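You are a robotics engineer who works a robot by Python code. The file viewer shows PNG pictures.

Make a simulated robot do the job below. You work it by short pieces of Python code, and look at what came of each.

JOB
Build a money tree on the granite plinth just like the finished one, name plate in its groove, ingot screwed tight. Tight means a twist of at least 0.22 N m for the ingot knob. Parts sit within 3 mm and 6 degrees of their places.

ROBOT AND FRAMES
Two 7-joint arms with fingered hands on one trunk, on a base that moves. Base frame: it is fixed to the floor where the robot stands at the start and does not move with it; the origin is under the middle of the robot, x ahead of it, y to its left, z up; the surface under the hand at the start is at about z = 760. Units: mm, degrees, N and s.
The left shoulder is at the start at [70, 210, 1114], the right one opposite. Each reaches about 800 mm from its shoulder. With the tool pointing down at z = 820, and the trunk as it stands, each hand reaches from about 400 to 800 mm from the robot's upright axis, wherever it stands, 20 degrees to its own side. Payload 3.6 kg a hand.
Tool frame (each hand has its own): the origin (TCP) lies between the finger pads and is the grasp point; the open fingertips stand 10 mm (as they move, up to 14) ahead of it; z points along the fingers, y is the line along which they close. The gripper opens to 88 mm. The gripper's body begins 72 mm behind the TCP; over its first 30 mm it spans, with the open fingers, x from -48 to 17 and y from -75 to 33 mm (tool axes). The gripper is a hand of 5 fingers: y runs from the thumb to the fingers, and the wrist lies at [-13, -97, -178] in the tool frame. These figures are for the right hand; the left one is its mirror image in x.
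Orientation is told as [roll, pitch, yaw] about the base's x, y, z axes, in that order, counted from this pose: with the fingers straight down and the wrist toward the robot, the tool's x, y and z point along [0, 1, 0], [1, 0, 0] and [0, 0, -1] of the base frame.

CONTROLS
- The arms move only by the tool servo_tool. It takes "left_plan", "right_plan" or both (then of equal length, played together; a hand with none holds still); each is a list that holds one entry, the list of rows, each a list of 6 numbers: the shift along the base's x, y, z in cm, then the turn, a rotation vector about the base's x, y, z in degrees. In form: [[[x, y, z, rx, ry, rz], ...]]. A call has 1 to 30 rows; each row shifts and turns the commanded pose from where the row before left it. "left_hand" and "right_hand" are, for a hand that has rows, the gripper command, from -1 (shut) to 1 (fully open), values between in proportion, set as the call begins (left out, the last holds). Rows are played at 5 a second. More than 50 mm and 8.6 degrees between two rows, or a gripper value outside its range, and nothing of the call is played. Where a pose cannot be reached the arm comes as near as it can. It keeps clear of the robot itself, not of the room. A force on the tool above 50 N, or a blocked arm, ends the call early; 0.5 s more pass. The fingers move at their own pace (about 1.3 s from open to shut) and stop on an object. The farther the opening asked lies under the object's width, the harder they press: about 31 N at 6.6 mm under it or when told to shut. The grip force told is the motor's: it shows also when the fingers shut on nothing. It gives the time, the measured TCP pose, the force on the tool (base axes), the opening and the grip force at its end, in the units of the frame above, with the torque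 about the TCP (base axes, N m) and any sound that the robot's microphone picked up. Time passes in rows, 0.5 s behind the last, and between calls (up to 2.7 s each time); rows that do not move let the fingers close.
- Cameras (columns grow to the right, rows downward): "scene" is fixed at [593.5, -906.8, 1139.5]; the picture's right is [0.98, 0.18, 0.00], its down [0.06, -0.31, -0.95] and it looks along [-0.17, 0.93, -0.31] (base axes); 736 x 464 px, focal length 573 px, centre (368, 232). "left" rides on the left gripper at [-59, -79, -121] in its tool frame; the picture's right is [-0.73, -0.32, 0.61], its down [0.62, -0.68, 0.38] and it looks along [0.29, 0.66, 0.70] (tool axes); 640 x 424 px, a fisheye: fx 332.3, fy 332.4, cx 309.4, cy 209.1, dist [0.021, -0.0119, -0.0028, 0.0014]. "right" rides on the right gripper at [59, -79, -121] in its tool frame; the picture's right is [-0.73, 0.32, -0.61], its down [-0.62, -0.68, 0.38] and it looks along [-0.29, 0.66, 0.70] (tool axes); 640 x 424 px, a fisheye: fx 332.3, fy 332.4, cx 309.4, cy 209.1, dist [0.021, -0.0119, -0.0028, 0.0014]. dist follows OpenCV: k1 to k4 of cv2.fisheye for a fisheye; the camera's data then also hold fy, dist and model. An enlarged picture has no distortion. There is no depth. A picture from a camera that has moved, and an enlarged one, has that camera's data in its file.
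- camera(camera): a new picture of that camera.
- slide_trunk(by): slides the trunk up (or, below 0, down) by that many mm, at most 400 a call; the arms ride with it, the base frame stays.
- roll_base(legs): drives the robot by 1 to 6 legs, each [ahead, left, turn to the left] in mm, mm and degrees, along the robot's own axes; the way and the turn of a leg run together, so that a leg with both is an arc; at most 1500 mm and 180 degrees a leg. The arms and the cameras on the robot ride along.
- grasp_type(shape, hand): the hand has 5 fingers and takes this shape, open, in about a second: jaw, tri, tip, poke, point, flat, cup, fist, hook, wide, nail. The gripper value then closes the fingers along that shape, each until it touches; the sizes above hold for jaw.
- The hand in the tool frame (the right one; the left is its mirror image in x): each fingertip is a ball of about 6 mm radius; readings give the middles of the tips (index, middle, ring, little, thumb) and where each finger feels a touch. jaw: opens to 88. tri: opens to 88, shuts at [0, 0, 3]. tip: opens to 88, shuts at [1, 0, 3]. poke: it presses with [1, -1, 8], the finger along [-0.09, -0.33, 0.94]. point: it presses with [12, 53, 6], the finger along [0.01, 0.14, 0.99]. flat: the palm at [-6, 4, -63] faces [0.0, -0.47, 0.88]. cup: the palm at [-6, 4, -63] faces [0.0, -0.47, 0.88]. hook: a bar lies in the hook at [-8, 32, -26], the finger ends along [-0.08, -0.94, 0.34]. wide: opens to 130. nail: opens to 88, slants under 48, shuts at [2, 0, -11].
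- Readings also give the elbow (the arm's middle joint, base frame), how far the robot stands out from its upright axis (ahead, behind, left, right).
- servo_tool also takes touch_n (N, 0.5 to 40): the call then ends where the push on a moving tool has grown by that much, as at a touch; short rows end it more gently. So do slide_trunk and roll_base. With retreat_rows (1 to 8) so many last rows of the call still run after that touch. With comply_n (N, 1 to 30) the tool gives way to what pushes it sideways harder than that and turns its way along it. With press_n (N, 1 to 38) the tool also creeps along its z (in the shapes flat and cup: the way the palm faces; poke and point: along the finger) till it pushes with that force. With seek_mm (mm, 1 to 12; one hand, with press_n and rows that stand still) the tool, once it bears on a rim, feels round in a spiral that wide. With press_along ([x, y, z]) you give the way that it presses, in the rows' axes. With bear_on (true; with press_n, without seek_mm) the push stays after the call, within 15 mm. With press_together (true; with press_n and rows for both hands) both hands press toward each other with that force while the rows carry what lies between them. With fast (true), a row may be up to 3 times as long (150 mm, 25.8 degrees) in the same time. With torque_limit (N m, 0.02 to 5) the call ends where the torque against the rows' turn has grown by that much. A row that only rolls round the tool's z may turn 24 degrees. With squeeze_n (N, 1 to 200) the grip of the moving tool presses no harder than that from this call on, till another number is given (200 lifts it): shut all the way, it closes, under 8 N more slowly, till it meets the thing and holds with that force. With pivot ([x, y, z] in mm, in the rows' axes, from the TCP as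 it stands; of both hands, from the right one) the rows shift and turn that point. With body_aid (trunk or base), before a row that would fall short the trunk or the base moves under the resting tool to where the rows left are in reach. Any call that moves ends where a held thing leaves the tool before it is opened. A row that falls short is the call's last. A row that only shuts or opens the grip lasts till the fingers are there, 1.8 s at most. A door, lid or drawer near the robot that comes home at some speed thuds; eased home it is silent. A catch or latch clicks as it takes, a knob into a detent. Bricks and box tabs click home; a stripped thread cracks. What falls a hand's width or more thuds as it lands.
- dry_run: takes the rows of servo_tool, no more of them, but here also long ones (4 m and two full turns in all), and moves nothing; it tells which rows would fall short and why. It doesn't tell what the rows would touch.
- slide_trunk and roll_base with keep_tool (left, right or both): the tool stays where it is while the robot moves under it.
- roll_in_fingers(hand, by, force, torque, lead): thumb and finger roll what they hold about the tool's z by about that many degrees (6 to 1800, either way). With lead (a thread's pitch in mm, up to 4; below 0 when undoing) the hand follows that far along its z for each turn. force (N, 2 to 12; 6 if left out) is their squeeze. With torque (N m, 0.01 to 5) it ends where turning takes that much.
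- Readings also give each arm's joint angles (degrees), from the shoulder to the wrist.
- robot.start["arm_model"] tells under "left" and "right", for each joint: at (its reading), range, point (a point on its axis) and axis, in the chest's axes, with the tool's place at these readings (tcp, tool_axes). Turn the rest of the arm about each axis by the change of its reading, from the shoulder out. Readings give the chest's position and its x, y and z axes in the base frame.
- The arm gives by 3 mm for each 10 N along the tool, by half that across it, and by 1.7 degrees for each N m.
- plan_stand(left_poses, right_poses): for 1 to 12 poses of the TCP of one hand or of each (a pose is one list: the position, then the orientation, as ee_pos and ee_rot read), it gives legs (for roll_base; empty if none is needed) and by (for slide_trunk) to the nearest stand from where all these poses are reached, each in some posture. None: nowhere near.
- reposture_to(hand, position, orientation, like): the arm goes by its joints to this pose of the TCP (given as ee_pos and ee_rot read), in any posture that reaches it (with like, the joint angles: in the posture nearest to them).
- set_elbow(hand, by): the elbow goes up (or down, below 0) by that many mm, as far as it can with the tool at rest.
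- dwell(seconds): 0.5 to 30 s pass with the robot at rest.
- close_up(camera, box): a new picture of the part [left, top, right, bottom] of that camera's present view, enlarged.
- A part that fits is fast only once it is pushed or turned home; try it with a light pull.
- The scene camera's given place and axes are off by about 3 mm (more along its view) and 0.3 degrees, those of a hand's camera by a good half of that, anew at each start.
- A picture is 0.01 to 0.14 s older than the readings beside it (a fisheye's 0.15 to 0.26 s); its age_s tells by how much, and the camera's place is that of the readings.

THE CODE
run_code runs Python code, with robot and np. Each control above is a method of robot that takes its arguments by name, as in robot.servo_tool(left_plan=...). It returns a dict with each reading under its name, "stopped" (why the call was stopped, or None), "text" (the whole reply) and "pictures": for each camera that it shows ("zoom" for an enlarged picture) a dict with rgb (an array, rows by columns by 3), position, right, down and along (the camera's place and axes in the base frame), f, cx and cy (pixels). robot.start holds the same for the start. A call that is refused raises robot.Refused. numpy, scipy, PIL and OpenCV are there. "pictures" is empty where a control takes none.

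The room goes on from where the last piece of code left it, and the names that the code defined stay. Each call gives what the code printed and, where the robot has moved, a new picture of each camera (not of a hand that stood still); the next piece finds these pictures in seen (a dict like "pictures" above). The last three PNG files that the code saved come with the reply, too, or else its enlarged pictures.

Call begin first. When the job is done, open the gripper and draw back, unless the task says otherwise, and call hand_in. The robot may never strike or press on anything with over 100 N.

Request:
begin()

```text
The code runs in /workdir/runs/start0.
clock: 0.0
left_ee_pos: [580.0, 48.0, 1018.0]
left_ee_rot: [0.1, 0.1, 0.1]
left_wrist_force: [-0.2, -0.3, -0.1]
left_wrist_torque: [-0.02, -0.01, 0.03]
left_opening: 87.5
left_finger_force: 0.0
left_shape: jaw
left_fingertips: [[-5.5, 48.3, 2.4], [9.4, 51.0, 3.0], [23.4, 50.3, -0.3], [36.6, 47.9, -15.4], [0.0, -50.6, 1.1]]
left_joint angles: [101.4, 26.7, -90.0, 95.5, 65.9, -81.0, 70.8]
left_elbow: [349.8, 322.6, 1171.9]
right_ee_pos: [472.8, -329.5, 1001.5]
right_ee_rot: [0.1, 0.1, 0.0]
right_wrist_force: [-0.3, -0.4, 0.3]
right_wrist_torque: [-0.02, 0.01, 0.0]
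right_opening: 87.6
right_finger_force: 0.2
right_shape: jaw
right_fingertips: [[4.6, 49.1, 2.3], [-9.2, 51.0, 2.9], [-23.2, 50.0, 0.4], [-36.1, 48.0, -16.0], [0.5, -50.7, 0.9]]
right_joint angles: [54.8, 77.8, -37.5, 123.1, -110.6, 80.7, -139.4]
right_elbow: [151.3, -507.7, 1082.6]
trunk travel left (down, up): [-650.0, 290.0]
robot x, y, heading: [2.2, -2.6, 0.1]
stands out: [645.0, 267.0, 381.0, 580.0]
chest position: [3.2, -3.3, 1114.8]
chest axes: [[1.0, 0.0, -0.0027], [0.0, 1.0, 0.001], [0.0027, -0.001, 1.0]]
at 0 s; pictures: scene, right, left
```

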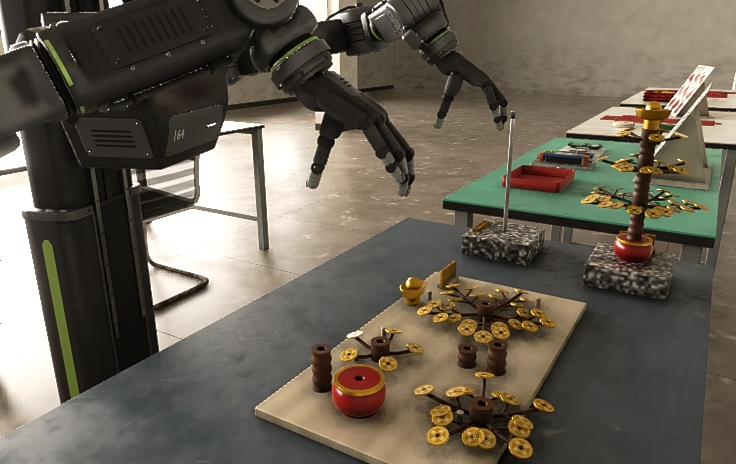

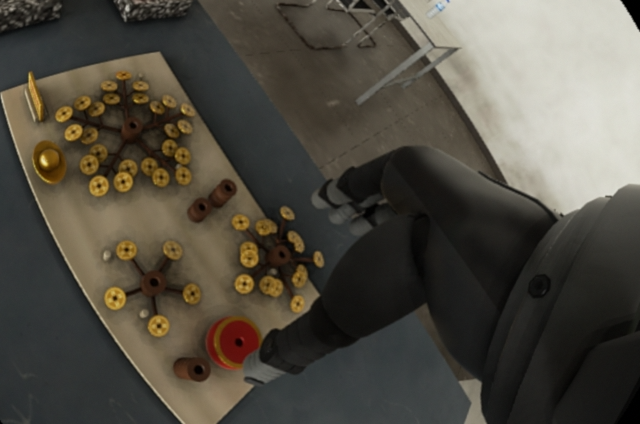

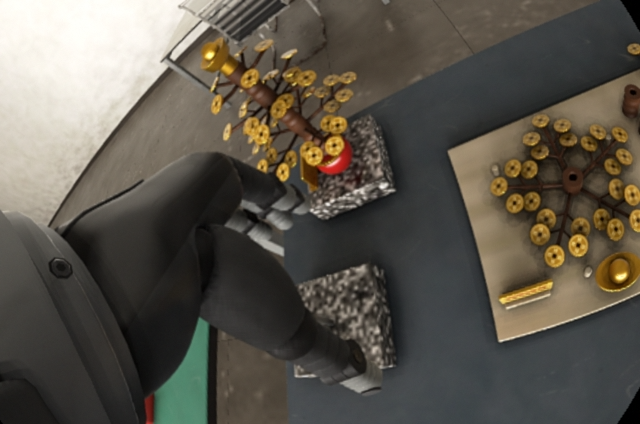

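```python
from PIL import Image
import cv2, json
print(robot.start.keys())
print(robot.start["arm_model"])
for k,v in robot.start["pictures"].items():
    print(k,{a:(b if a!='rgb' else b.shape) for a,b in v.items()})
def save(p,name): Image.fromarray(p['rgb'].astype(np.uint8)).save(name)
r=robot.close_up(camera="scene",box=[560,90,720,310]); z1=r['pictures']['zoom']; save(z1,'z1.png')
print({a:(b if a!='rgb' else b.shape) for a,b in z1.items()})
r=robot.close_up(camera="scene",box=[430,100,590,280]); z2=r['pictures']['zoom']; save(z2,'z2.png')
r=robot.close_up(camera="scene",box=[290,250,590,464]); z3=r['pictures']['zoom']; save(z3,'z3.png')
```

```text
dict_keys(['stopped', 'text', 'clock', 'left_ee_pos', 'left_ee_rot', 'left_wrist_force', 'left_wrist_torque', 'left_opening', 'left_finger_force', 'left_shape', 'left_fingertips', 'left_joint angles', 'left_elbow', 'right_ee_pos', 'right_ee_rot', 'right_wrist_force', 'right_wrist_torque', 'right_opening', 'right_finger_force', 'right_shape', 'right_fingertips', 'right_joint angles', 'right_elbow', 'trunk travel left (down, up)', 'robot x, y, heading', 'stands out', 'chest position', 'chest axes', 'pictures', 'arm_model'])
{'left': {'at': [101.43, 26.67, -90.04, 95.51, 65.85, -80.97, 70.8], 'range': [[-66.0, 170.0], [-23.0, 147.0], [-147.0, 147.0], [2.0, 144.0], [-164.0, 164.0], [-81.0, 81.0], [-172.0, 172.0]], 'point': [[66.9, 143.5, 0.2], [66.9, 211.5, 0.1], [147.5, 252.8, 16.6], [348.3, 323.2, 57.6], [407.9, 246.8, 69.9], [477.9, 62.1, 84.3], [511.2, 62.1, 40.5]], 'axis': [[0.0, -1.0, 0.001], [-0.2008, 0.001, 0.9796], [-0.8754, -0.449, -0.179], [0.2005, -0.0004, -0.9797], [-0.3536, 0.9325, -0.0728], [-0.7516, -0.3296, -0.5713], [-0.6054, 0.0008, 0.796]], 'slides': [False, False, False, False, False, False, False], 'tcp':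 [575.6, 49.3, -93.1], 'tool_axes': [[-0.0001, 1.0, -0.0011], [1.0, 0.0001, 0.0044], [0.0044, -0.0011, -1.0]]}, 'right': {'at': [54.76, 77.75, -37.47, 123.13, -110.6, 80.67, -139.41], 'range': [[-66.0, 170.0], [-23.0, 147.0], [-147.0, 147.0], [2.0, 144.0], [-164.0, 164.0], [-81.0, 81.0], [-172.0, 172.0]], 'point': [[66.9, -141.2, 0.5], [66.9, -209.1, 0.6], [82.9, -299.1, -10.6], [147.7, -505.2, -27.6], [231.6, -467.1, 4.5], [369.1, -339.8, 68.7], [402.4, -339.9, 24.9]], 'axis': [[0.0, -1.0, 0.001], [-0.5748, -0.0009, -0.8183], [0.1736, -0.9774, -0.1209], [-0.2851, -0.1674, 0.9438], [0.6945, 0.6426, 0.3238], [-0.518, 0.7588, -0.3948], [0.6053, -0.0008, -0.796]], 'slides': [False, False, False, False, False, False, False], 'tcp': [466.8, -327.4, -108.8], 'tool_axes': [[-0.0002, 1.0, -0.0012], [1.0, 0.0002, 0.0044], [0.0044, -0.0012, -1.0]]}}
scene {'position': array([ 593.5, -906.8, 1139.5]), 'right': array([0.983 , 0.1837, 0.    ]), 'down': array([ 0.0576, -0.3081, -0.9496]), 'along': array([-0.1745,  0.9335, -0.3134]), 'f': 573.4, 'cx': 368.0, 'cy': 232.0, 'age_s': 0.043, 'rgb': (464, 736, 3)}
right {'position': array([ 393.4, -270.2, 1121.9]), 'right': array([ 0.3228, -0.7268,  0.6062]), 'down': array([-0.6823, -0.6227, -0.3832]), 'along': array([ 0.656 , -0.2898, -0.6969]), 'f': 332.3, 'cx': 309.4, 'cy': 209.1, 'fy': 332.4, 'dist': array([ 0.021 , -0.0119, -0.0028,  0.0014]), 'model': 'fisheye', 'age_s': 0.233, 'rgb': (424, 640, 3)}
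left {'position': array([ 500.7,  -12.7, 1138.9]), 'right': array([-0.3246, -0.7252, -0.6072]), 'down': array([-0.6804,  0.6249, -0.3827]), 'along': array([ 0.6569,  0.289 , -0.6963]), 'f': 332.3, 'cx': 309.4, 'cy': 209.1, 'fy': 332.4, 'dist': array([ 0.021 , -0.0119, -0.0028,  0.0014]), 'model': 'fisheye', 'age_s': 0.172, 'rgb': (424, 640, 3)}
{'position': array([ 593.5, -906.8, 1139.5]), 'right': array([0.983 , 0.1837, 0.    ]), 'down': array([ 0.0576, -0.3081, -0.9496]), 'along': array([-0.1745,  0.9335, -0.3134]), 'f': 1209.3, 'cx': -40.1, 'cy': 299.5, 'age_s': 0.043, 'rgb': (464, 736, 3)}
at 0 s; pictures: z1.png, z2.png, z3.png
```

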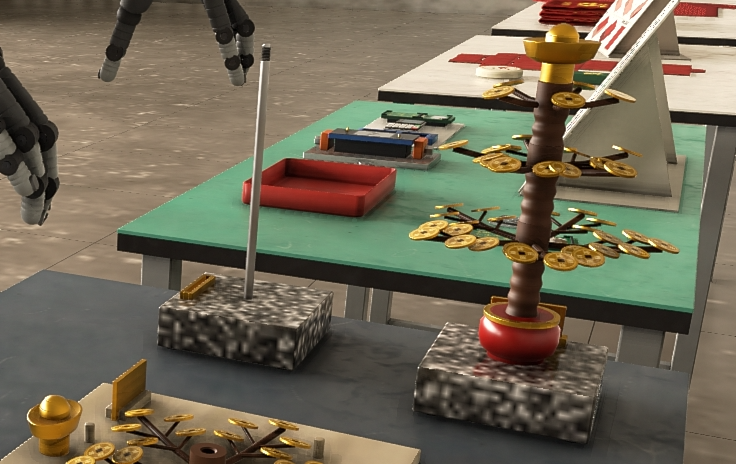

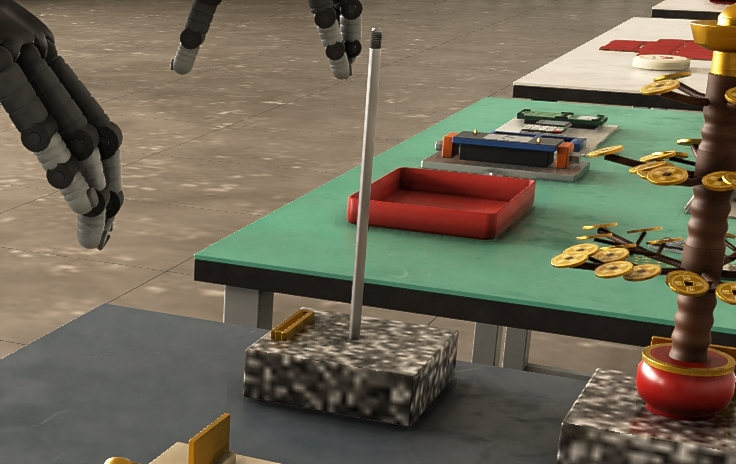

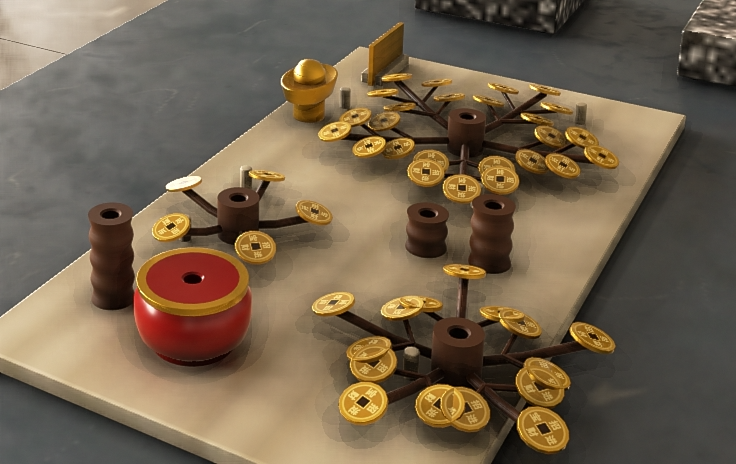

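```python
def zoom(cam,box,name):
    r=robot.close_up(camera=cam,box=box); z=r['pictures']['zoom']; save(z,name); return z
zA=zoom("scene",[590,95,715,174],'z1.png')
zB=zoom("scene",[585,155,710,234],'z2.png')
zC=zoom("scene",[570,220,695,299],'z3.png')
```

```text
at 0 s; pictures: z1.png, z2.png, z3.png
```

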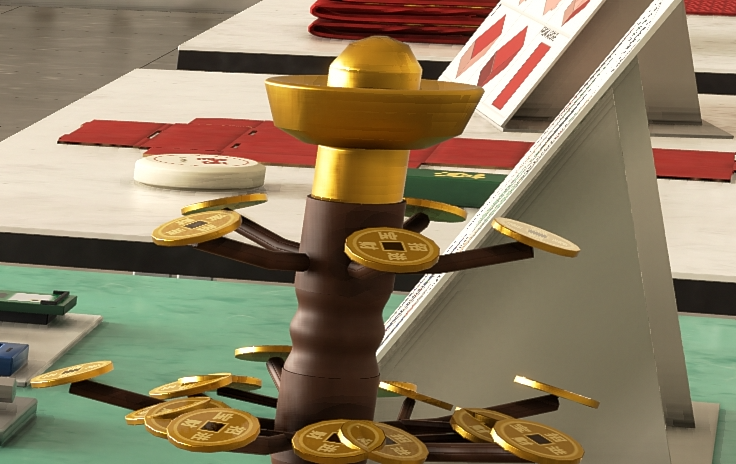

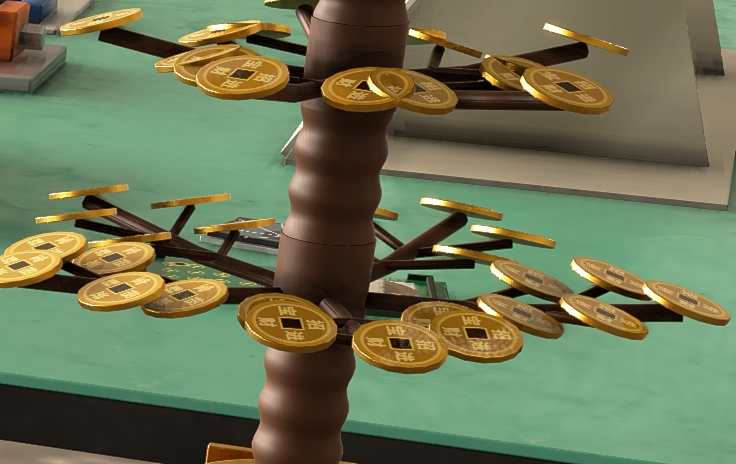

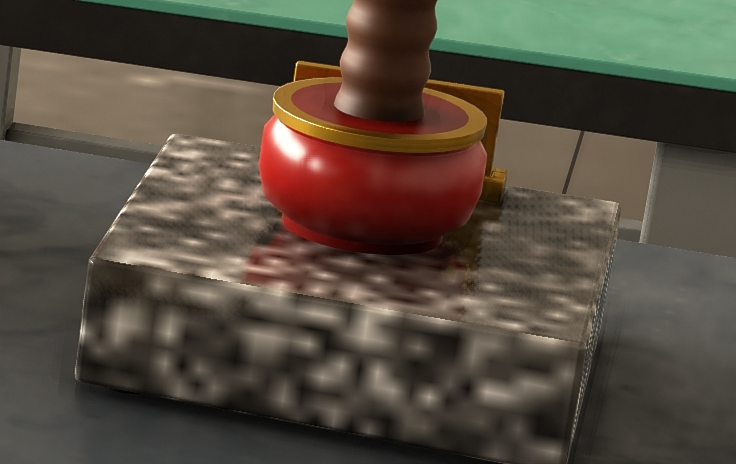

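```python
zD=zoom("scene",[445,195,565,271],'z4.png')
zE=zoom("scene",[385,250,505,326],'z5.png')
zF=zoom("scene",[295,325,445,420],'z6.png')
```

```text
at 0 s; pictures: z4.png, z5.png, z6.png
```

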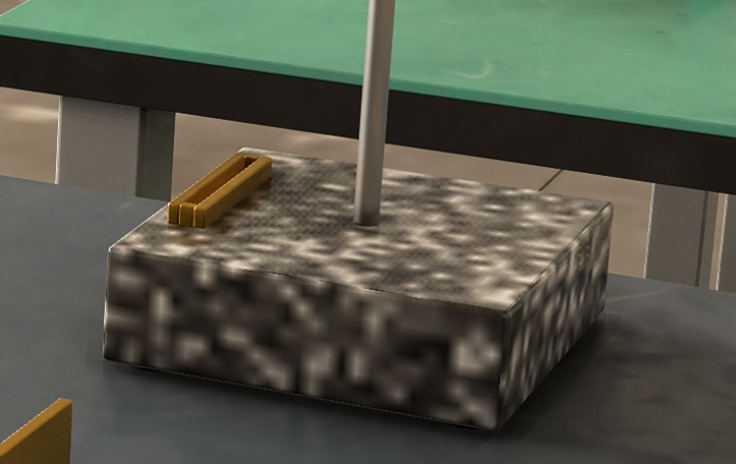

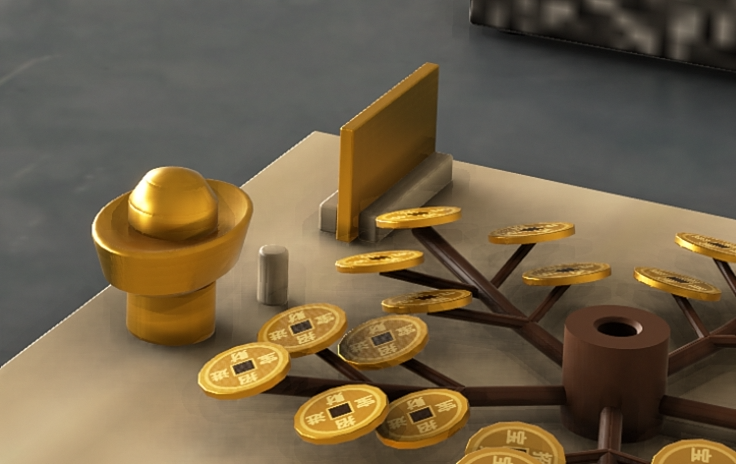

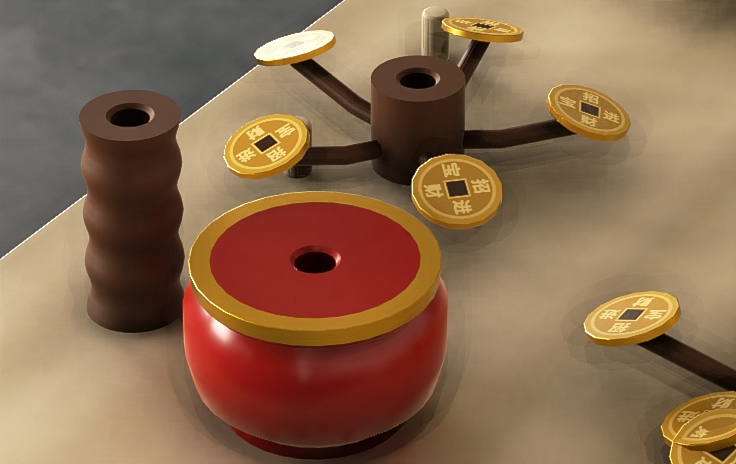

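```python
from scipy.spatial.transform import Rotation as Rot
from scipy.optimize import least_squares
np.set_printoptions(precision=2,suppress=True,linewidth=160)
def ray(p,uv):
    u,v=uv
    x=(u-p['cx'])/p['f']; y=(v-p['cy'])/p.get('fy',p['f'])
    if p.get('model')=='fisheye':
        rd=np.hypot(x,y); k=p['dist']; th=rd
        for _ in range(20):
            th=rd/(1+k[0]*th**2+k[1]*th**4+k[2]*th**6+k[3]*th**8)
        s=np.sin(th)/max(rd,1e-9); d=np.array([x*s,y*s,np.cos(th)])
    else: d=np.array([x,y,1.0])
    w=d[0]*p['right']+d[1]*p['down']+d[2]*p['along']
    return np.array(p['position'],float),w/np.linalg.norm(w)
def proj(p,P):
    P=np.asarray(P,float); D=P-p['position']
    M=np.array([p['right'],p['down'],p['along']]).T
    c=D@np.linalg.inv(M).T
    x,y,z=c[...,0],c[...,1],c[...,2]
    if p.get('model')=='fisheye':
        r=np.hypot(x,y); th=np.arctan2(r,z); k=p['dist']
        rd=th*(1+k[0]*th**2+k[1]*th**4+k[2]*th**6+k[3]*th**8); s=rd/np.maximum(r,1e-9)
        return np.stack([p['cx']+p['f']*x*s,p['cy']+p['fy']*y*s],-1)
    return np.stack([p['cx']+p['f']*x/z,p['cy']+p.get('fy',p['f'])*y/z],-1)
def onz(p,uv,z):
    o,d=ray(p,uv); return o+d*(z-o[2])/d[2]
def tri(*obs):
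    A=np.zeros((3,3)); b=np.zeros(3); R=[]
    for p,uv in obs:
        o,d=ray(p,uv); M=np.eye(3)-np.outer(d,d); A+=M; b+=M@o; R.append((o,M))
    P=np.linalg.solve(A,b)
    return P,np.array([np.linalg.norm(M@(P-o)) for o,M in R])
R0=np.array([[0,1,0],[1,0,0],[0,0,-1]],float).T
def rpy2R(rpy): return Rot.from_euler('xyz',rpy,degrees=True).as_matrix()@R0
def R2rpy(R): return Rot.from_matrix(R@R0.T).as_euler('xyz',degrees=True)
S0=robot.start['pictures']
sc,rc,lc=S0['scene'],S0['right'],S0['left']
print('pot',tri((zF,(315,259)),(rc,(239,342))))
print('long',tri((zF,(130,115)),(rc,(198,369))))
print('small tier',tri((zF,(418,77)),(rc,(154,283))))
print('big tier',tri((zE,(618,327)),(rc,(132,126)),(lc,(573,179))))
print('mid tier',tri((z3,(459,331)),(rc,(283,256))))
print('short',tri((z3,(428,212)),(rc,(203,207))))
print('mid',tri((z3,(492,203)),(rc,(227,188))))
print('ingot',tri((zE,(172,185)),(rc,(46,159)),(lc,(621,270))))
print('board corner',tri((zE,(316,131)),(lc,(499,342))), tri((z3,(686,116)),(lc,(448,151)),(rc,(160,52))))
print('plinth corner',tri((zD,(508,310)),(lc,(371,263))))
for uv in [(109,249),(508,310),(612,203),(243,149),(367,226)]: print(onz(zD,uv,800))
for uv in [(90,259),(586,342),(620,203),(172,134)]: print(onz(zC,uv,800))
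```

```text
pot (array([ 486.99, -394.15,  805.07]), array([1.23, 1.23]))
long (array([ 438.57, -364.42,  818.38]), array([0.97, 0.97]))
small tier (array([ 492.07, -290.55,  792.87]), array([1.51, 1.51]))
big tier (array([ 618.67, -156.35,  790.31]), array([3.31, 2.64, 5.28]))
mid tier (array([ 613.67, -400.89,  794.89]), array([2.06, 2.06]))
short (array([ 598.3 , -286.67,  792.17]), array([0.82, 0.82]))
mid (array([ 631.6 , -295.05,  805.63]), array([1.04, 1.04]))
ingot (array([ 511.26, -123.4 ,  804.26]), array([3.55, 1.47, 4.05]))
board corner (array([537.29,  14.93, 765.32]), array([3.8, 3.8])) (array([770.96, -77.89, 767.02]), array([1.74, 4.38, 3.39]))
plinth corner (array([693.81,  88.21, 795.61]), array([3.02, 3.02]))
[580.77 114.64 800.  ]
[695.55  80.09 800.  ]
[735.52 189.78 800.  ]
[621.35 227.73 800.  ]
[658.58 151.83 800.  ]
[779.68   6.28 800.  ]
[895.79 -31.58 800.  ]
[936.87  80.32 800.  ]
[821.83 119.72 800.  ]
at 0 s; pictures: none, as the robot has not moved
```

```python
h1=zoom("right",[20,55,220,205],'z1.png')
h2=zoom("right",[90,190,340,390],'z2.png')
h3=zoom("left",[190,30,410,230],'z3.png')
print({a:(b if a!='rgb' else b.shape) for a,b in h1.items()})
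o,d=ray(z2,(375,30)); 
B=onz(zD,(367,226),796); print(B); t=np.dot(B[:2]-o[:2],d[:2])/np.dot(d[:2],d[:2]); print(o+t*d)
```

```text
{'position': array([ 393.4, -270.2, 1121.9]), 'right': array([ 0.32, -0.73,  0.61]), 'down': array([-0.68, -0.62, -0.38]), 'along': array([ 0.66, -0.29, -0.7 ]), 'f': 616.9, 'cx': 809.6, 'cy': 539.2, 'age_s': 0.233, 'rgb': (640, 640, 3)}
[659.35 164.3  796.  ]
[ 656.54  164.47 1022.53]
at 0 s; pictures: z1.png, z2.png, z3.png
```

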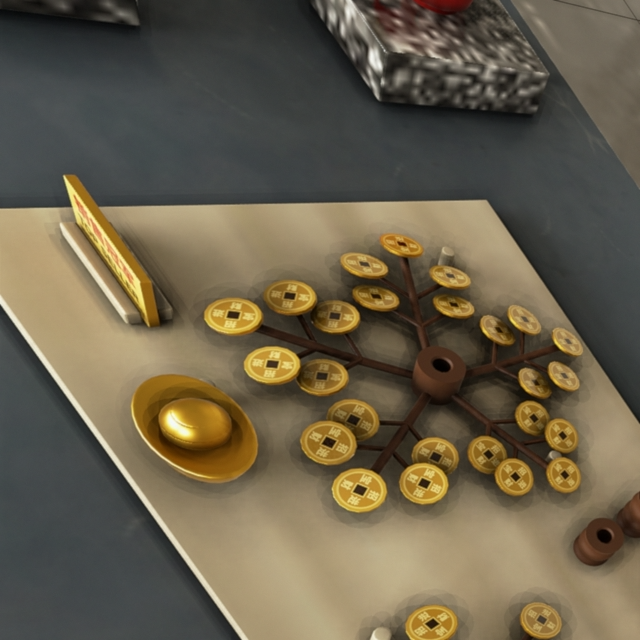

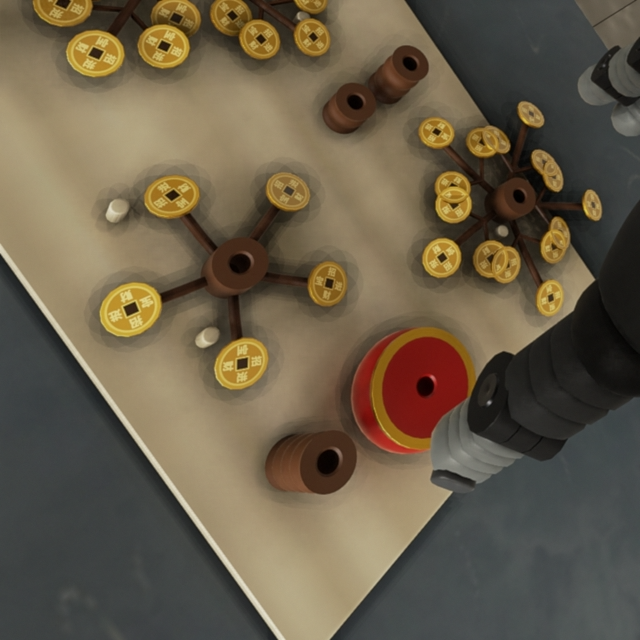

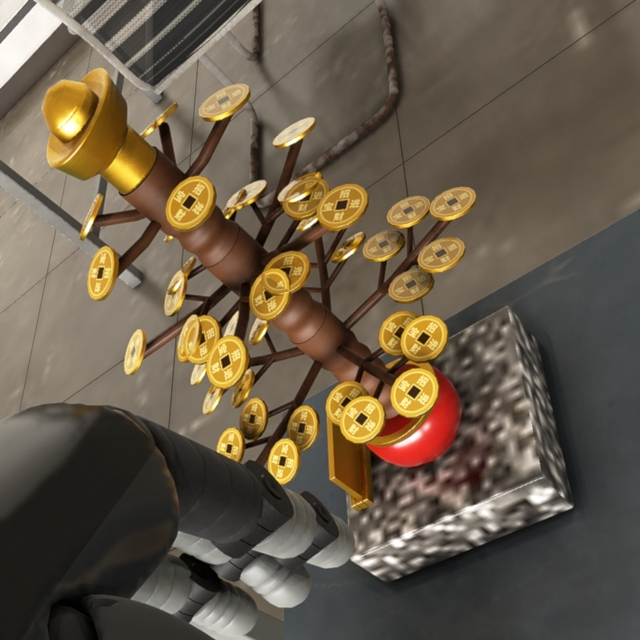

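```python
st=dict(robot.start); LOG=[]
def upd(r):
    for k,v in r.items():
        if k!='pictures': st[k]=v
    return r
def pose(h): return np.array(st[h+'_ee_pos'],float), rpy2R(st[h+'_ee_rot'])
def rows_to(p0,Ra,p1,Rb,step=25,astep=6,nmin=1):
    dp=np.asarray(p1,float)-p0; rv=Rot.from_matrix(Rb@Ra.T).as_rotvec(degrees=True)
    n=int(max(nmin,np.ceil(np.linalg.norm(dp)/step),np.ceil(np.linalg.norm(rv)/astep)))
    return [list(map(float,np.r_[dp/n/10,rv/n]))]*n
def servo(h,rows,grip=None,**kw):
    a={h+'_plan':[rows]}
    if grip is not None: a[h+'_hand']=float(grip)
    r=upd(robot.servo_tool(**a,**kw))
    if r['stopped']: print('STOPPED:',r['stopped'])
    return r
def goto(h,p=None,R=None,step=25,astep=6,grip=None,nmin=1,**kw):
    p0,Ra=pose(h)
    rows=rows_to(p0,Ra,p0 if p is None else p,Ra if R is None else R,step,astep,nmin)
    for i in range(0,len(rows),30):
        r=servo(h,rows[i:i+30],grip,**kw)
        if r['stopped']: break
    return r
def rel(h,d,step=25,grip=None,**kw):
    d=np.array(d,float); n=int(max(1,np.ceil(np.linalg.norm(d)/step)))
    rows=[list(map(float,np.r_[d/n/10,0,0,0]))]*n
    for i in range(0,len(rows),30):
        r=servo(h,rows[i:i+30],grip,**kw)
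        if r['stopped']: break
    return r
Z6=[0.0]*6
def show(h):
    print(h,'pos',st[h+'_ee_pos'],'rot',st[h+'_ee_rot'],'F',st[h+'_wrist_force'],'T',st[h+'_wrist_torque'],'open',st[h+'_opening'],'gf',st[h+'_finger_force'],'q',st[h+'_joint angles'],'t',st['clock'])
def cam(c):
    r=upd(robot.camera(camera=c)); return r['pictures'][c]
r=rel('left',[-40,0,70]); print(r['text'])
for sh in ['tip','tri','nail']:
    r=upd(robot.grasp_type(shape=sh,hand='right')); print(sh,st['right_opening'],st['right_fingertips'])
    for g in [0.3,-0.1,-0.5,-1]:
        servo('right',[Z6],grip=g); print(g,st['right_opening'],st['right_fingertips'])
    servo('right',[Z6],grip=1)
r=upd(robot.grasp_type(shape='tip',hand='right'))
r=servo('right',[Z6],grip=-0.5)
zz=zoom('scene',[260,30,460,220],'z1.png')
```

```text
clock: 2.2
left_ee_pos: [539.1, 46.9, 1089.3]
left_ee_rot: [0.1, 0.1, 0.1]
left_wrist_force: [-0.7, 0.9, 0.3]
left_wrist_torque: [-0.02, 0.0, 0.02]
left_opening: 87.5
left_finger_force: 0.0
left_shape: jaw
left_fingertips: [[-5.5, 48.3, 2.4], [9.4, 51.0, 3.0], [23.4, 50.3, -0.3], [36.6, 47.9, -15.4], [0.0, -50.6, 1.1]]
left_joint angles: [117.0, 28.0, -95.5, 100.4, 79.3, -81.7, 73.6]
left_elbow: [323.9, 325.2, 1238.8]
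right_ee_pos: [472.7, -329.7, 1001.6]
right_ee_rot: [0.1, 0.1, 0.0]
right_wrist_force: [-0.3, -0.8, -0.6]
right_wrist_torque: [0.0, -0.01, -0.01]
right_opening: 87.6
right_finger_force: 0.1
right_shape: jaw
right_fingertips: [[4.6, 49.1, 2.3], [-9.2, 51.0, 2.9], [-23.2, 50.0, 0.4], [-36.1, 48.0, -16.0], [0.5, -50.7, 0.9]]
right_joint angles: [54.7, 77.8, -37.5, 123.0, -110.5, 80.6, -139.5]
right_elbow: [151.3, -507.7, 1082.6]
left joints allow a turn about the tool's z of: [100.0, -60.0]
trunk travel left (down, up): [-650.0, 290.0]
robot x, y, heading: [2.2, -2.6, 0.1]
stands out: [604.0, 267.0, 390.0, 580.0]
chest position: [2.9, -3.2, 1115.2]
chest axes: [[1.0, 0.0, -0.0025], [0.0, 1.0, 0.001], [0.0025, -0.001, 1.0]]
tip 88.0 [[0.1, 48.7, 1.8], [-8.3, -3.5, -34.9], [-21.8, -6.0, -42.2], [-31.2, -7.3, -47.5], [0.5, -50.7, 0.9]]
0.3 60.4 [[0.6, 33.7, 4.2], [-7.9, -3.4, -39.0], [-20.6, -6.5, -45.8], [-31.7, -7.0, -51.6], [0.5, -35.7, 3.0]]
-0.1 35.1 [[-0.6, 25.4, 2.7], [-5.9, -3.0, -38.7], [-20.6, -6.5, -45.8], [-31.7, -7.0, -51.6], [0.3, -26.1, 2.0]]
-0.5 18.9 [[0.0, 16.5, 3.2], [-7.1, -3.3, -39.3], [-20.6, -6.5, -45.8], [-30.6, -7.0, -51.7], [0.3, -16.9, 1.7]]
-1 0.0 [[1.9, -0.2, 2.2], [-6.3, -2.6, -41.9], [-20.8, -5.9, -48.7], [-31.0, -7.3, -53.9], [-3.7, -2.7, 1.0]]
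tri 83.1 [[7.1, 49.2, 2.4], [-7.6, 45.5, 2.3], [-21.8, -5.8, -47.2], [-28.9, -6.6, -52.4], [-0.7, -50.8, 0.7]]
0.3 54.8 [[7.5, 33.3, 2.4], [-8.0, 33.8, 3.2], [-21.8, -5.8, -47.2], [-31.1, -7.3, -52.2], [-0.2, -33.7, 2.9]]
-0.1 38.0 [[7.0, 25.4, 2.7], [-6.7, 25.3, 3.2], [-20.9, -5.3, -46.2], [-30.3, -7.1, -52.0], [0.2, -25.4, 2.1]]
-0.5 18.1 [[6.7, 16.4, 3.9], [-6.9, 16.4, 3.5], [-20.9, -5.3, -46.2], [-30.3, -7.1, -52.0], [0.1, -15.5, 2.9]]
-1 0.0 [[6.3, -1.6, 1.9], [-7.4, 1.8, 2.5], [-20.3, -6.3, -48.9], [-30.8, -6.6, -54.5], [-0.2, 0.4, 1.4]]
nail 80.8 [[0.3, 48.1, 2.1], [-7.3, -2.9, -38.6], [-21.7, -5.9, -46.5], [-31.4, -6.8, -52.1], [0.1, -50.2, 1.2]]
0.3 57.2 [[-0.1, 33.7, -5.1], [-7.1, -2.9, -39.6], [-21.7, -5.9, -46.5], [-31.4, -6.8, -52.1], [-0.5, -35.8, -6.4]]
-0.1 38.9 [[0.8, 24.8, -11.6], [-7.8, -3.0, -40.1], [-21.3, -6.2, -46.7], [-30.4, -6.2, -51.9], [-0.1, -24.7, -11.6]]
-0.5 22.9 [[2.4, 17.5, -11.6], [-7.2, -3.1, -38.3], [-21.3, -6.2, -46.7], [-30.4, -6.2, -51.9], [1.0, -18.2, -11.1]]
-1 0.0 [[3.1, 2.9, -10.7], [-7.4, -3.3, -40.1], [-20.3, -5.9, -47.6], [-30.4, -6.2, -51.9], [1.5, -5.7, -11.4]]
at 36 s; pictures: scene, right, left, z1.png
```

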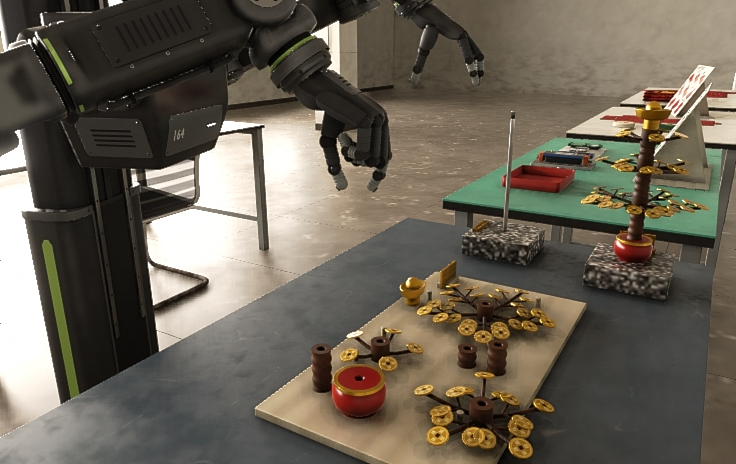

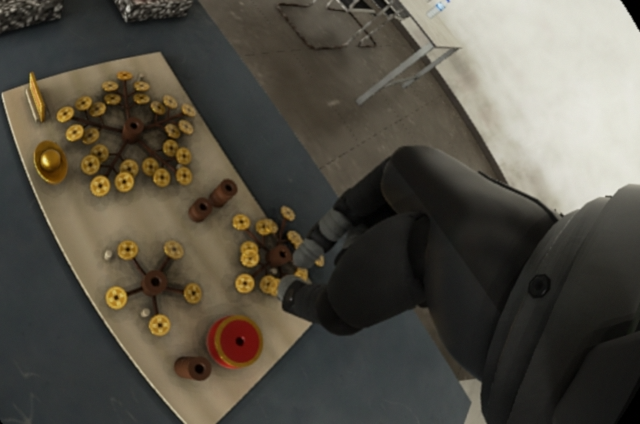

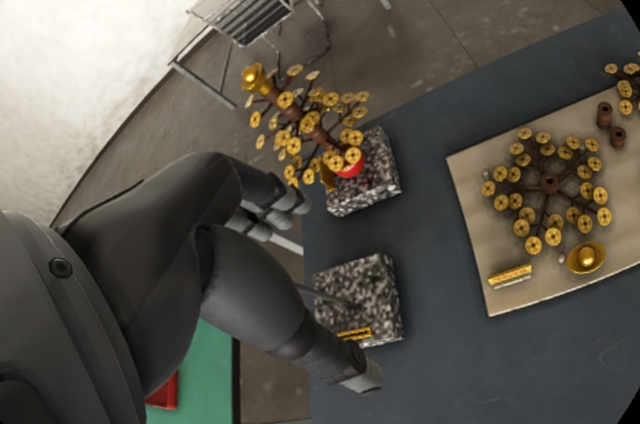

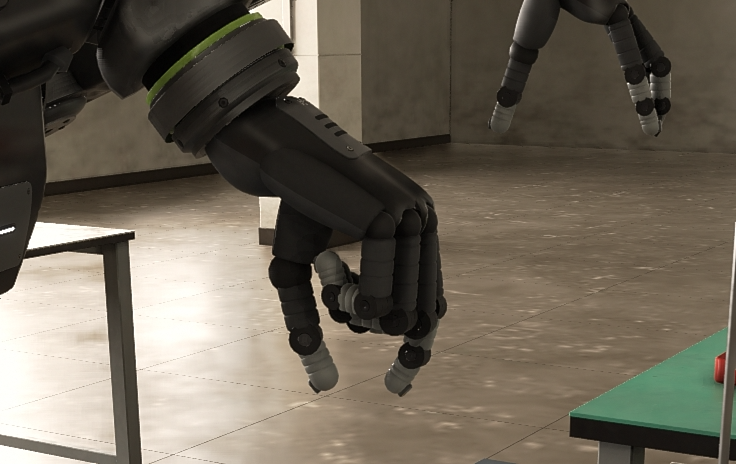

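```python
def dry(h,*poses):
    p0,Ra=pose(h); rows=[]
    for p,R in poses:
        rows+=rows_to(p0,Ra,p,R,step=4000,astep=720); p0,Ra=np.array(p,float),R
    r=robot.dry_run(**{h+'_plan':[rows]}); return r
r=dry('right',([490,-390,900],rpy2R([30,0,0])),([490,-390,790],rpy2R([30,0,0])),([490,-390,1080],rpy2R([30,0,0])),([658,160,1080],rpy2R([30,0,0])),([658,160,815],rpy2R([30,0,0])))
print(r['text'])
for yaw in [-30,0,30,60]:
    P=[[490,-390,790,30,0,yaw],[615,-400,790,30,0,yaw],[620,-156,790,30,0,yaw],[658,160,1080,30,0,yaw],[658,160,815,30,0,yaw]]
    print(yaw,robot.plan_stand(right_poses=P)['text'])
```

```text
right hand would fall short: row 2, 4, 5 (row 2: joint 7 at its end (1 is at the shoulder); short by 47.0 mm and 0.0 degrees; another posture of the arm reaches the last pose; with body_aid the robot looks for a place from which the rows are in reach)
right fingertips at the last pose, as now bent (base frame): [[674.0, 162.0, 812.0], [655.0, 135.0, 845.0], [652.0, 119.0, 844.0], [651.0, 108.0, 844.0], [641.0, 161.0, 813.0]]
-30 legs: [[0.0, 0.0, 30.0]]
by: 0.0
0 legs: [[75.0, 0.0, 0.0], [0.0, 0.0, 15.0]]
by: 0.0
30 legs: [[300.0, 0.0, 0.0]]
by: 0.0
60 legs: [[225.0, 0.0, 0.0], [0.0, 0.0, 15.0]]
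by: 0.0
at 36 s; pictures: scene
```

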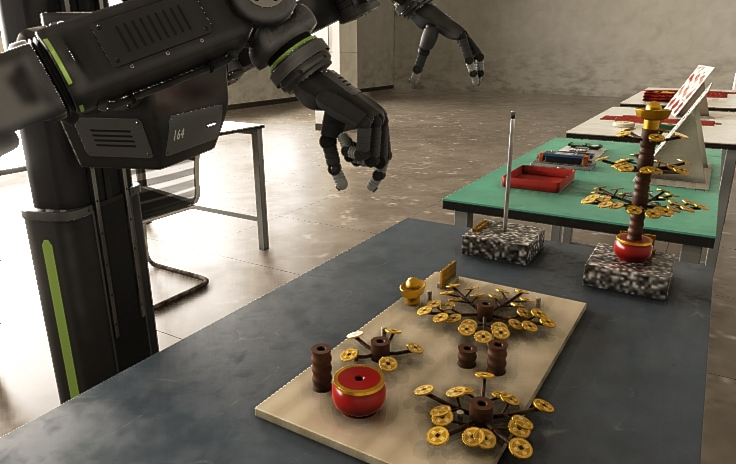

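```python
AM=robot.start['arm_model']
def fk(h,q,chest=None):
    m=AM[h]; T=np.eye(4); pts=[]
    for i in range(7):
        a=np.array(m['axis'][i]); a=a/np.linalg.norm(a); p=np.array(m['point'][i])
        pts.append(T[:3,:3]@p+T[:3,3])
        R=Rot.from_rotvec(a*np.radians(q[i]-m['at'][i])).as_matrix(); M=np.eye(4); M[:3,:3]=R; M[:3,3]=p-R@p; T=T@M
    P=T[:3,:3]@np.array(m['tcp'])+T[:3,3]; R=T[:3,:3]@np.array(m['tool_axes']).T
    if chest is None: chest=(np.array(st['chest position']),np.array(st['chest axes']).T)
    c,C=chest
    return C@P+c,C@R,np.array([C@p+c for p in pts])
for h in ['left','right']:
    P,R,pts=fk(h,st[h+'_joint angles']); print(P,R2rpy(R),st[h+'_ee_pos'],pts[3],st[h+'_elbow'])
def ik(h,p,R,q0,chest=None,w=0.02):
    rg=np.array(AM[h]['range']); mid=rg.mean(1); half=(rg[:,1]-rg[:,0])/2
    def f(q):
        P,Q,_=fk(h,q,chest)
        return np.r_[P-p,Rot.from_matrix(Q@R.T).as_rotvec(degrees=True)*3,w*30*((q-mid)/half)**4]
    s=least_squares(f,np.clip(q0,rg[:,0]+1,rg[:,1]-1),bounds=(rg[:,0],rg[:,1]),max_nfev=60)
    e=np.linalg.norm(s.fun[:6]); mar=np.minimum(s.x-rg[:,0],rg[:,1]-s.x)
    return s.x,e,mar
def chestat(x,y,hd,z): return (np.array([x,y,z],float),Rot.from_euler('z',hd,degrees=True).as_matrix())
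qa=np.array([54.7,77.8,-37.5,123,-110.5,80.6,-139.5]); qb=np.array([54.7,77.8,-37.5,123,69.5,-80.6,40.5])
print(fk('right',qb)[0],R2rpy(fk('right',qb)[1]))
for ch in [(0,0,0,1115),(100,0,0,1115),(100,0,0,1250),(120,50,0,1200),(100,100,0,1200)]:
  print('chest',ch)
  for yaw in [-20,0,20,40]:
    out=[]
    for p in [[490,-390,790],[615,-400,790],[620,-156,790],[658,160,1080],[658,160,815]]:
        q,e,m=ik('right',np.array(p),rpy2R([25,0,yaw]),qb,chestat(*ch)); out.append('e%.0f m%.0f(j%d)'%(e,m.min(),m.argmin()+1))
    print('  ',yaw,out)
```

```text
[ 536.63   47.58 1091.5 ] [ 0.05 -0.04  0.01] [539.4, 49.0, 1087.1] [ 324.31  327.7  1241.81] [325.4, 329.3, 1241.7]
[ 468.48 -329.74 1005.3 ] [ 0.06 -0.01  0.05] [471.5, -328.6, 1003.5] [ 150.43 -508.45 1086.95] [150.8, -505.4, 1084.7]
[ 469.7  -331.03 1004.18] [ 0.03  0.01 -0.02]
chest (0, 0, 0, 1115)
   -20 ['e0 m40(j4)', 'e0 m42(j6)', 'e0 m29(j6)', 'e0 m9(j2)', 'e0 m7(j2)']
   0 ['e0 m47(j6)', 'e0 m33(j6)', 'e0 m37(j6)', 'e0 m14(j2)', 'e0 m12(j2)']
   20 ['e0 m28(j6)', 'e0 m13(j6)', 'e0 m35(j6)', 'e0 m7(j2)', 'e3 m3(j2)']
   40 ['e0 m16(j6)', 'e26 m4(j6)', 'e0 m23(j6)', 'e21 m6(j2)', 'e26 m6(j2)']
chest (100, 0, 0, 1115)
   -20 ['e0 m24(j4)', 'e0 m47(j4)', 'e0 m22(j6)', 'e0 m16(j6)', 'e0 m15(j6)']
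   0 ['e0 m34(j4)', 'e0 m41(j6)', 'e0 m35(j4)', 'e0 m23(j6)', 'e0 m26(j6)']
   20 ['e0 m25(j5)', 'e0 m26(j6)', 'e0 m40(j6)', 'e0 m26(j6)', 'e0 m28(j2)']
   40 ['e0 m24(j6)', 'e0 m12(j6)', 'e0 m33(j6)', 'e0 m24(j6)', 'e0 m25(j2)']
chest (100, 0, 0, 1250)
   -20 ['e0 m45(j4)', 'e0 m63(j6)', 'e0 m36(j6)', 'e0 m15(j6)', 'e0 m13(j2)']
   0 ['e0 m45(j1)', 'e0 m45(j6)', 'e0 m50(j6)', 'e0 m25(j6)', 'e0 m19(j2)']
   20 ['e0 m37(j6)', 'e0 m24(j6)', 'e0 m48(j6)', 'e0 m31(j2)', 'e0 m19(j2)']
   40 ['e0 m22(j6)', 'e10 m7(j6)', 'e0 m34(j6)', 'e0 m29(j2)', 'e0 m8(j2)']
chest (120, 50, 0, 1200)
   -20 ['e0 m0(j7)', 'e0 m62(j6)', 'e0 m34(j6)', 'e0 m19(j6)', 'e0 m14(j6)']
   0 ['e0 m52(j4)', 'e0 m39(j6)', 'e0 m44(j4)', 'e0 m25(j6)', 'e0 m29(j6)']
   20 ['e0 m21(j5)', 'e0 m21(j6)', 'e0 m45(j6)', 'e0 m31(j6)', 'e0 m35(j2)']
   40 ['e0 m19(j6)', 'e4 m0(j6)', 'e0 m33(j6)', 'e0 m31(j6)', 'e0 m32(j2)']
chest (100, 100, 0, 1200)
   -20 ['e0 m54(j4)', 'e0 m54(j6)', 'e0 m41(j6)', 'e0 m20(j6)', 'e0 m17(j6)']
   0 ['e0 m20(j5)', 'e0 m29(j6)', 'e0 m49(j6)', 'e0 m26(j6)', 'e0 m32(j6)']
   20 ['e0 m26(j6)', 'e9 m9(j6)', 'e0 m40(j6)', 'e0 m31(j6)', 'e0 m40(j2)']
   40 ['e0 m8(j6)', 'e33 m4(j6)', 'e0 m27(j6)', 'e0 m29(j6)', 'e0 m37(j2)']
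at 36 s; pictures: none, as the robot has not moved
```

```python
for uv in [(0,437),(200,330),(409,218),(713,266),(700,460)]: print(onz(sc,uv,760))
for i in range(6):
    servo('right',[Z6]); P,R,_=fk('right',st['right_joint angles'])
    print(st['right_ee_pos'],st['right_ee_rot'],P,st['chest position'],st['robot x, y, heading'],st['left_ee_pos'],st['right_joint angles'])
for i in range(3):
    upd(robot.dwell(seconds=1.0)); P,R,_=fk('right',st['right_joint angles'])
    print(st['right_ee_pos'],st['right_ee_rot'],P,st['chest position'],st['robot x, y, heading'],st['left_ee_pos'])
print(st['text'])
```

```text
[ 137.34 -496.75  760.  ]
[ 232.37 -247.02  760.  ]
[455.39 340.91 760.  ]
[1025.    146.13  760.  ]
[ 822.83 -402.98  760.  ]
[471.5, -328.6, 1003.5] [0.1, 0.1, 0.0] [ 468.48 -329.84 1005.3 ] [3.0, -3.3, 1115.2] [2.2, -2.6, 0.1] [539.4, 49.0, 1087.1] [54.8, 77.8, -37.4, 123.3, -110.4, 80.8, -139.3]
[471.5, -328.6, 1003.5] [0.1, 0.1, 0.0] [ 468.48 -329.74 1005.3 ] [3.0, -3.2, 1115.2] [2.2, -2.6, 0.1] [539.4, 49.0, 1087.1] [54.8, 77.8, -37.4, 123.3, -110.4, 80.8, -139.3]
[471.5, -328.6, 1003.5] [0.1, 0.1, 0.0] [ 468.48 -329.74 1005.3 ] [3.0, -3.2, 1115.2] [2.2, -2.6, 0.1] [539.4, 49.0, 1087.2] [54.8, 77.8, -37.4, 123.3, -110.4, 80.8, -139.3]
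[471.5, -328.6, 1003.5] [0.1, 0.1, 0.0] [ 468.48 -329.84 1005.3 ] [3.0, -3.3, 1115.2] [2.2, -2.6, 0.1] [539.4, 49.0, 1087.2] [54.8, 77.8, -37.4, 123.3, -110.4, 80.8, -139.3]
[471.5, -328.6, 1003.5] [0.1, 0.1, 0.0] [ 468.48 -329.74 1005.3 ] [3.0, -3.2, 1115.2] [2.2, -2.6, 0.1] [539.4, 49.0, 1087.2] [54.8, 77.8, -37.4, 123.3, -110.4, 80.8, -139.3]
[471.5, -328.6, 1003.5] [0.1, 0.1, 0.0] [ 468.48 -329.84 1005.3 ] [3.0, -3.3, 1115.2] [2.2, -2.6, 0.1] [539.4, 49.0, 1087.2] [54.8, 77.8, -37.4, 123.3, -110.4, 80.8, -139.3]
[471.5, -328.6, 1003.5] [0.1, 0.1, 0.0] [ 468.48 -329.74 1005.3 ] [3.0, -3.2, 1115.2] [2.2, -2.6, 0.1] [539.4, 49.0, 1087.2]
[471.5, -328.6, 1003.5] [0.1, 0.1, 0.0] [ 468.48 -329.74 1005.3 ] [3.0, -3.2, 1115.2] [2.2, -2.6, 0.1] [539.4, 49.0, 1087.2]
[471.5, -328.6, 1003.5] [0.1, 0.1, 0.0] [ 468.48 -329.74 1005.3 ] [3.0, -3.2, 1115.2] [2.2, -2.6, 0.1] [539.4, 49.0, 1087.1]
clock: 41.2
left_ee_pos: [539.4, 49.0, 1087.1]
left_ee_rot: [0.1, 0.1, 0.1]
left_wrist_force: [0.0, 0.4, 0.1]
left_mean force: [0.05, 0.01, 0.1]
left_wrist_torque: [-0.04, 0.01, 0.02]
left_opening: 87.5
left_finger_force: 0.1
left_shape: jaw
left_fingertips: [[-5.5, 48.3, 2.4], [9.4, 51.0, 3.0], [23.4, 50.3, -0.3], [36.6, 47.9, -15.4], [0.0, -50.6, 1.1]]
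left_joint angles: [117.0, 28.2, -95.5, 100.6, 79.3, -81.7, 73.6]
left_elbow: [325.4, 329.3, 1241.7]
right_ee_pos: [471.5, -328.6, 1003.5]
right_ee_rot: [0.1, 0.1, 0.0]
right_wrist_force: [0.3, 0.8, 0.0]
right_mean force: [-0.12, -0.13, 0.03]
right_wrist_torque: [-0.03, -0.01, 0.01]
right_opening: 22.6
right_finger_force: 0.0
right_shape: tip
right_fingertips: [[-0.4, 16.7, 2.7], [-7.2, -2.7, -39.5], [-20.1, -6.4, -46.8], [-30.3, -6.2, -52.0], [0.6, -18.2, 3.4]]
right_joint angles: [54.8, 77.8, -37.4, 123.3, -110.4, 80.8, -139.3]
right_elbow: [150.8, -505.4, 1084.7]
trunk travel left (down, up): [-650.0, 290.0]
robot x, y, heading: [2.2, -2.6, 0.1]
stands out: [604.0, 267.0, 390.0, 580.0]
chest position: [3.0, -3.2, 1115.2]
chest axes: [[1.0, 0.0, -0.0026], [0.0, 1.0, 0.001], [0.0026, -0.001, 1.0]]
at 41 s; pictures: scene
```

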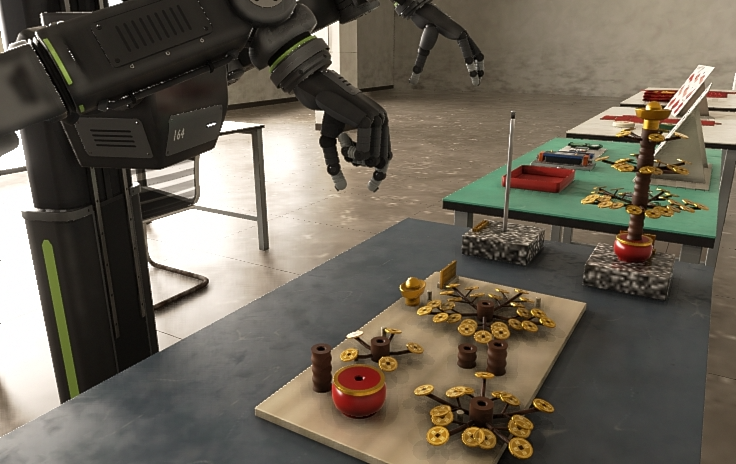

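```python
r=upd(robot.slide_trunk(by=85)); show('right'); show('left')
ch=(np.array(st['chest position']),np.array(st['chest axes']).T)
p=np.array([500,-320,1060.]); q,e,m=ik('right',p,rpy2R([25,0,0]),qb); print(q,e,m)
r=upd(robot.reposture_to(hand='right',position=list(p),orientation=[25,0,0],like=list(map(float,q)))); print(r['text'])
```

```text
right pos [469.9, -329.4, 1086.3] rot [0.1, 0.1, 0.0] F [-0.2, 0.7, 0.4] T [0.0, 0.0, -0.02] open 22.6 gf 0.1 q [54.6, 77.9, -37.4, 123.5, -110.5, 80.7, -139.1] t 42.9
left pos [540.0, 48.2, 1174.6] rot [0.1, 0.1, 0.1] F [-0.3, 0.0, -0.1] T [0.0, 0.01, 0.0] open 87.5 gf 0.1 q [117.7, 28.2, -96.5, 100.7, 79.7, -81.0, 73.8] t 42.9
[ 69.54  83.17 -65.   110.83  91.36 -51.63  35.01] 0.0028233304442938857 [100.46  63.83  82.    33.17  72.64  29.37 136.99]
clock: 46.8
left_ee_pos: [540.0, 47.7, 1175.0]
left_ee_rot: [0.1, 0.1, 0.1]
left_wrist_force: [-0.3, 0.5, -0.7]
left_wrist_torque: [0.04, 0.01, 0.06]
left_opening: 87.5
left_finger_force: 0.1
left_shape: jaw
left_fingertips: [[-5.5, 48.3, 2.4], [9.4, 51.0, 3.0], [23.4, 50.3, -0.3], [36.6, 47.9, -15.4], [0.0, -50.6, 1.1]]
left_joint angles: [117.1, 28.3, -96.7, 101.2, 79.0, -80.6, 74.3]
left_elbow: [324.0, 332.4, 1331.4]
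right_ee_pos: [499.7, -319.8, 1060.1]
right_ee_rot: [25.1, 0.0, 0.3]
right_wrist_force: [0.5, 0.4, 0.3]
right_wrist_torque: [0.01, -0.01, 0.0]
right_opening: 22.6
right_finger_force: 0.2
right_shape: tip
right_fingertips: [[-0.4, 16.7, 2.7], [-7.2, -2.7, -39.5], [-20.1, -6.4, -46.8], [-30.3, -6.2, -52.0], [0.6, -18.2, 3.4]]
right_joint angles: [56.8, 83.3, -52.2, 111.8, 90.3, -52.0, 34.9]
right_elbow: [129.2, -513.5, 1188.4]
trunk travel left (down, up): [-735.0, 205.0]
robot x, y, heading: [2.2, -2.6, 0.1]
stands out: [604.0, 267.0, 391.0, 579.0]
chest position: [2.5, -1.5, 1205.5]
chest axes: [[1.0, 0.0, -0.0026], [0.0, 1.0, 0.0012], [0.0026, -0.0012, 1.0]]
at 47 s; pictures: scene, right, left
```

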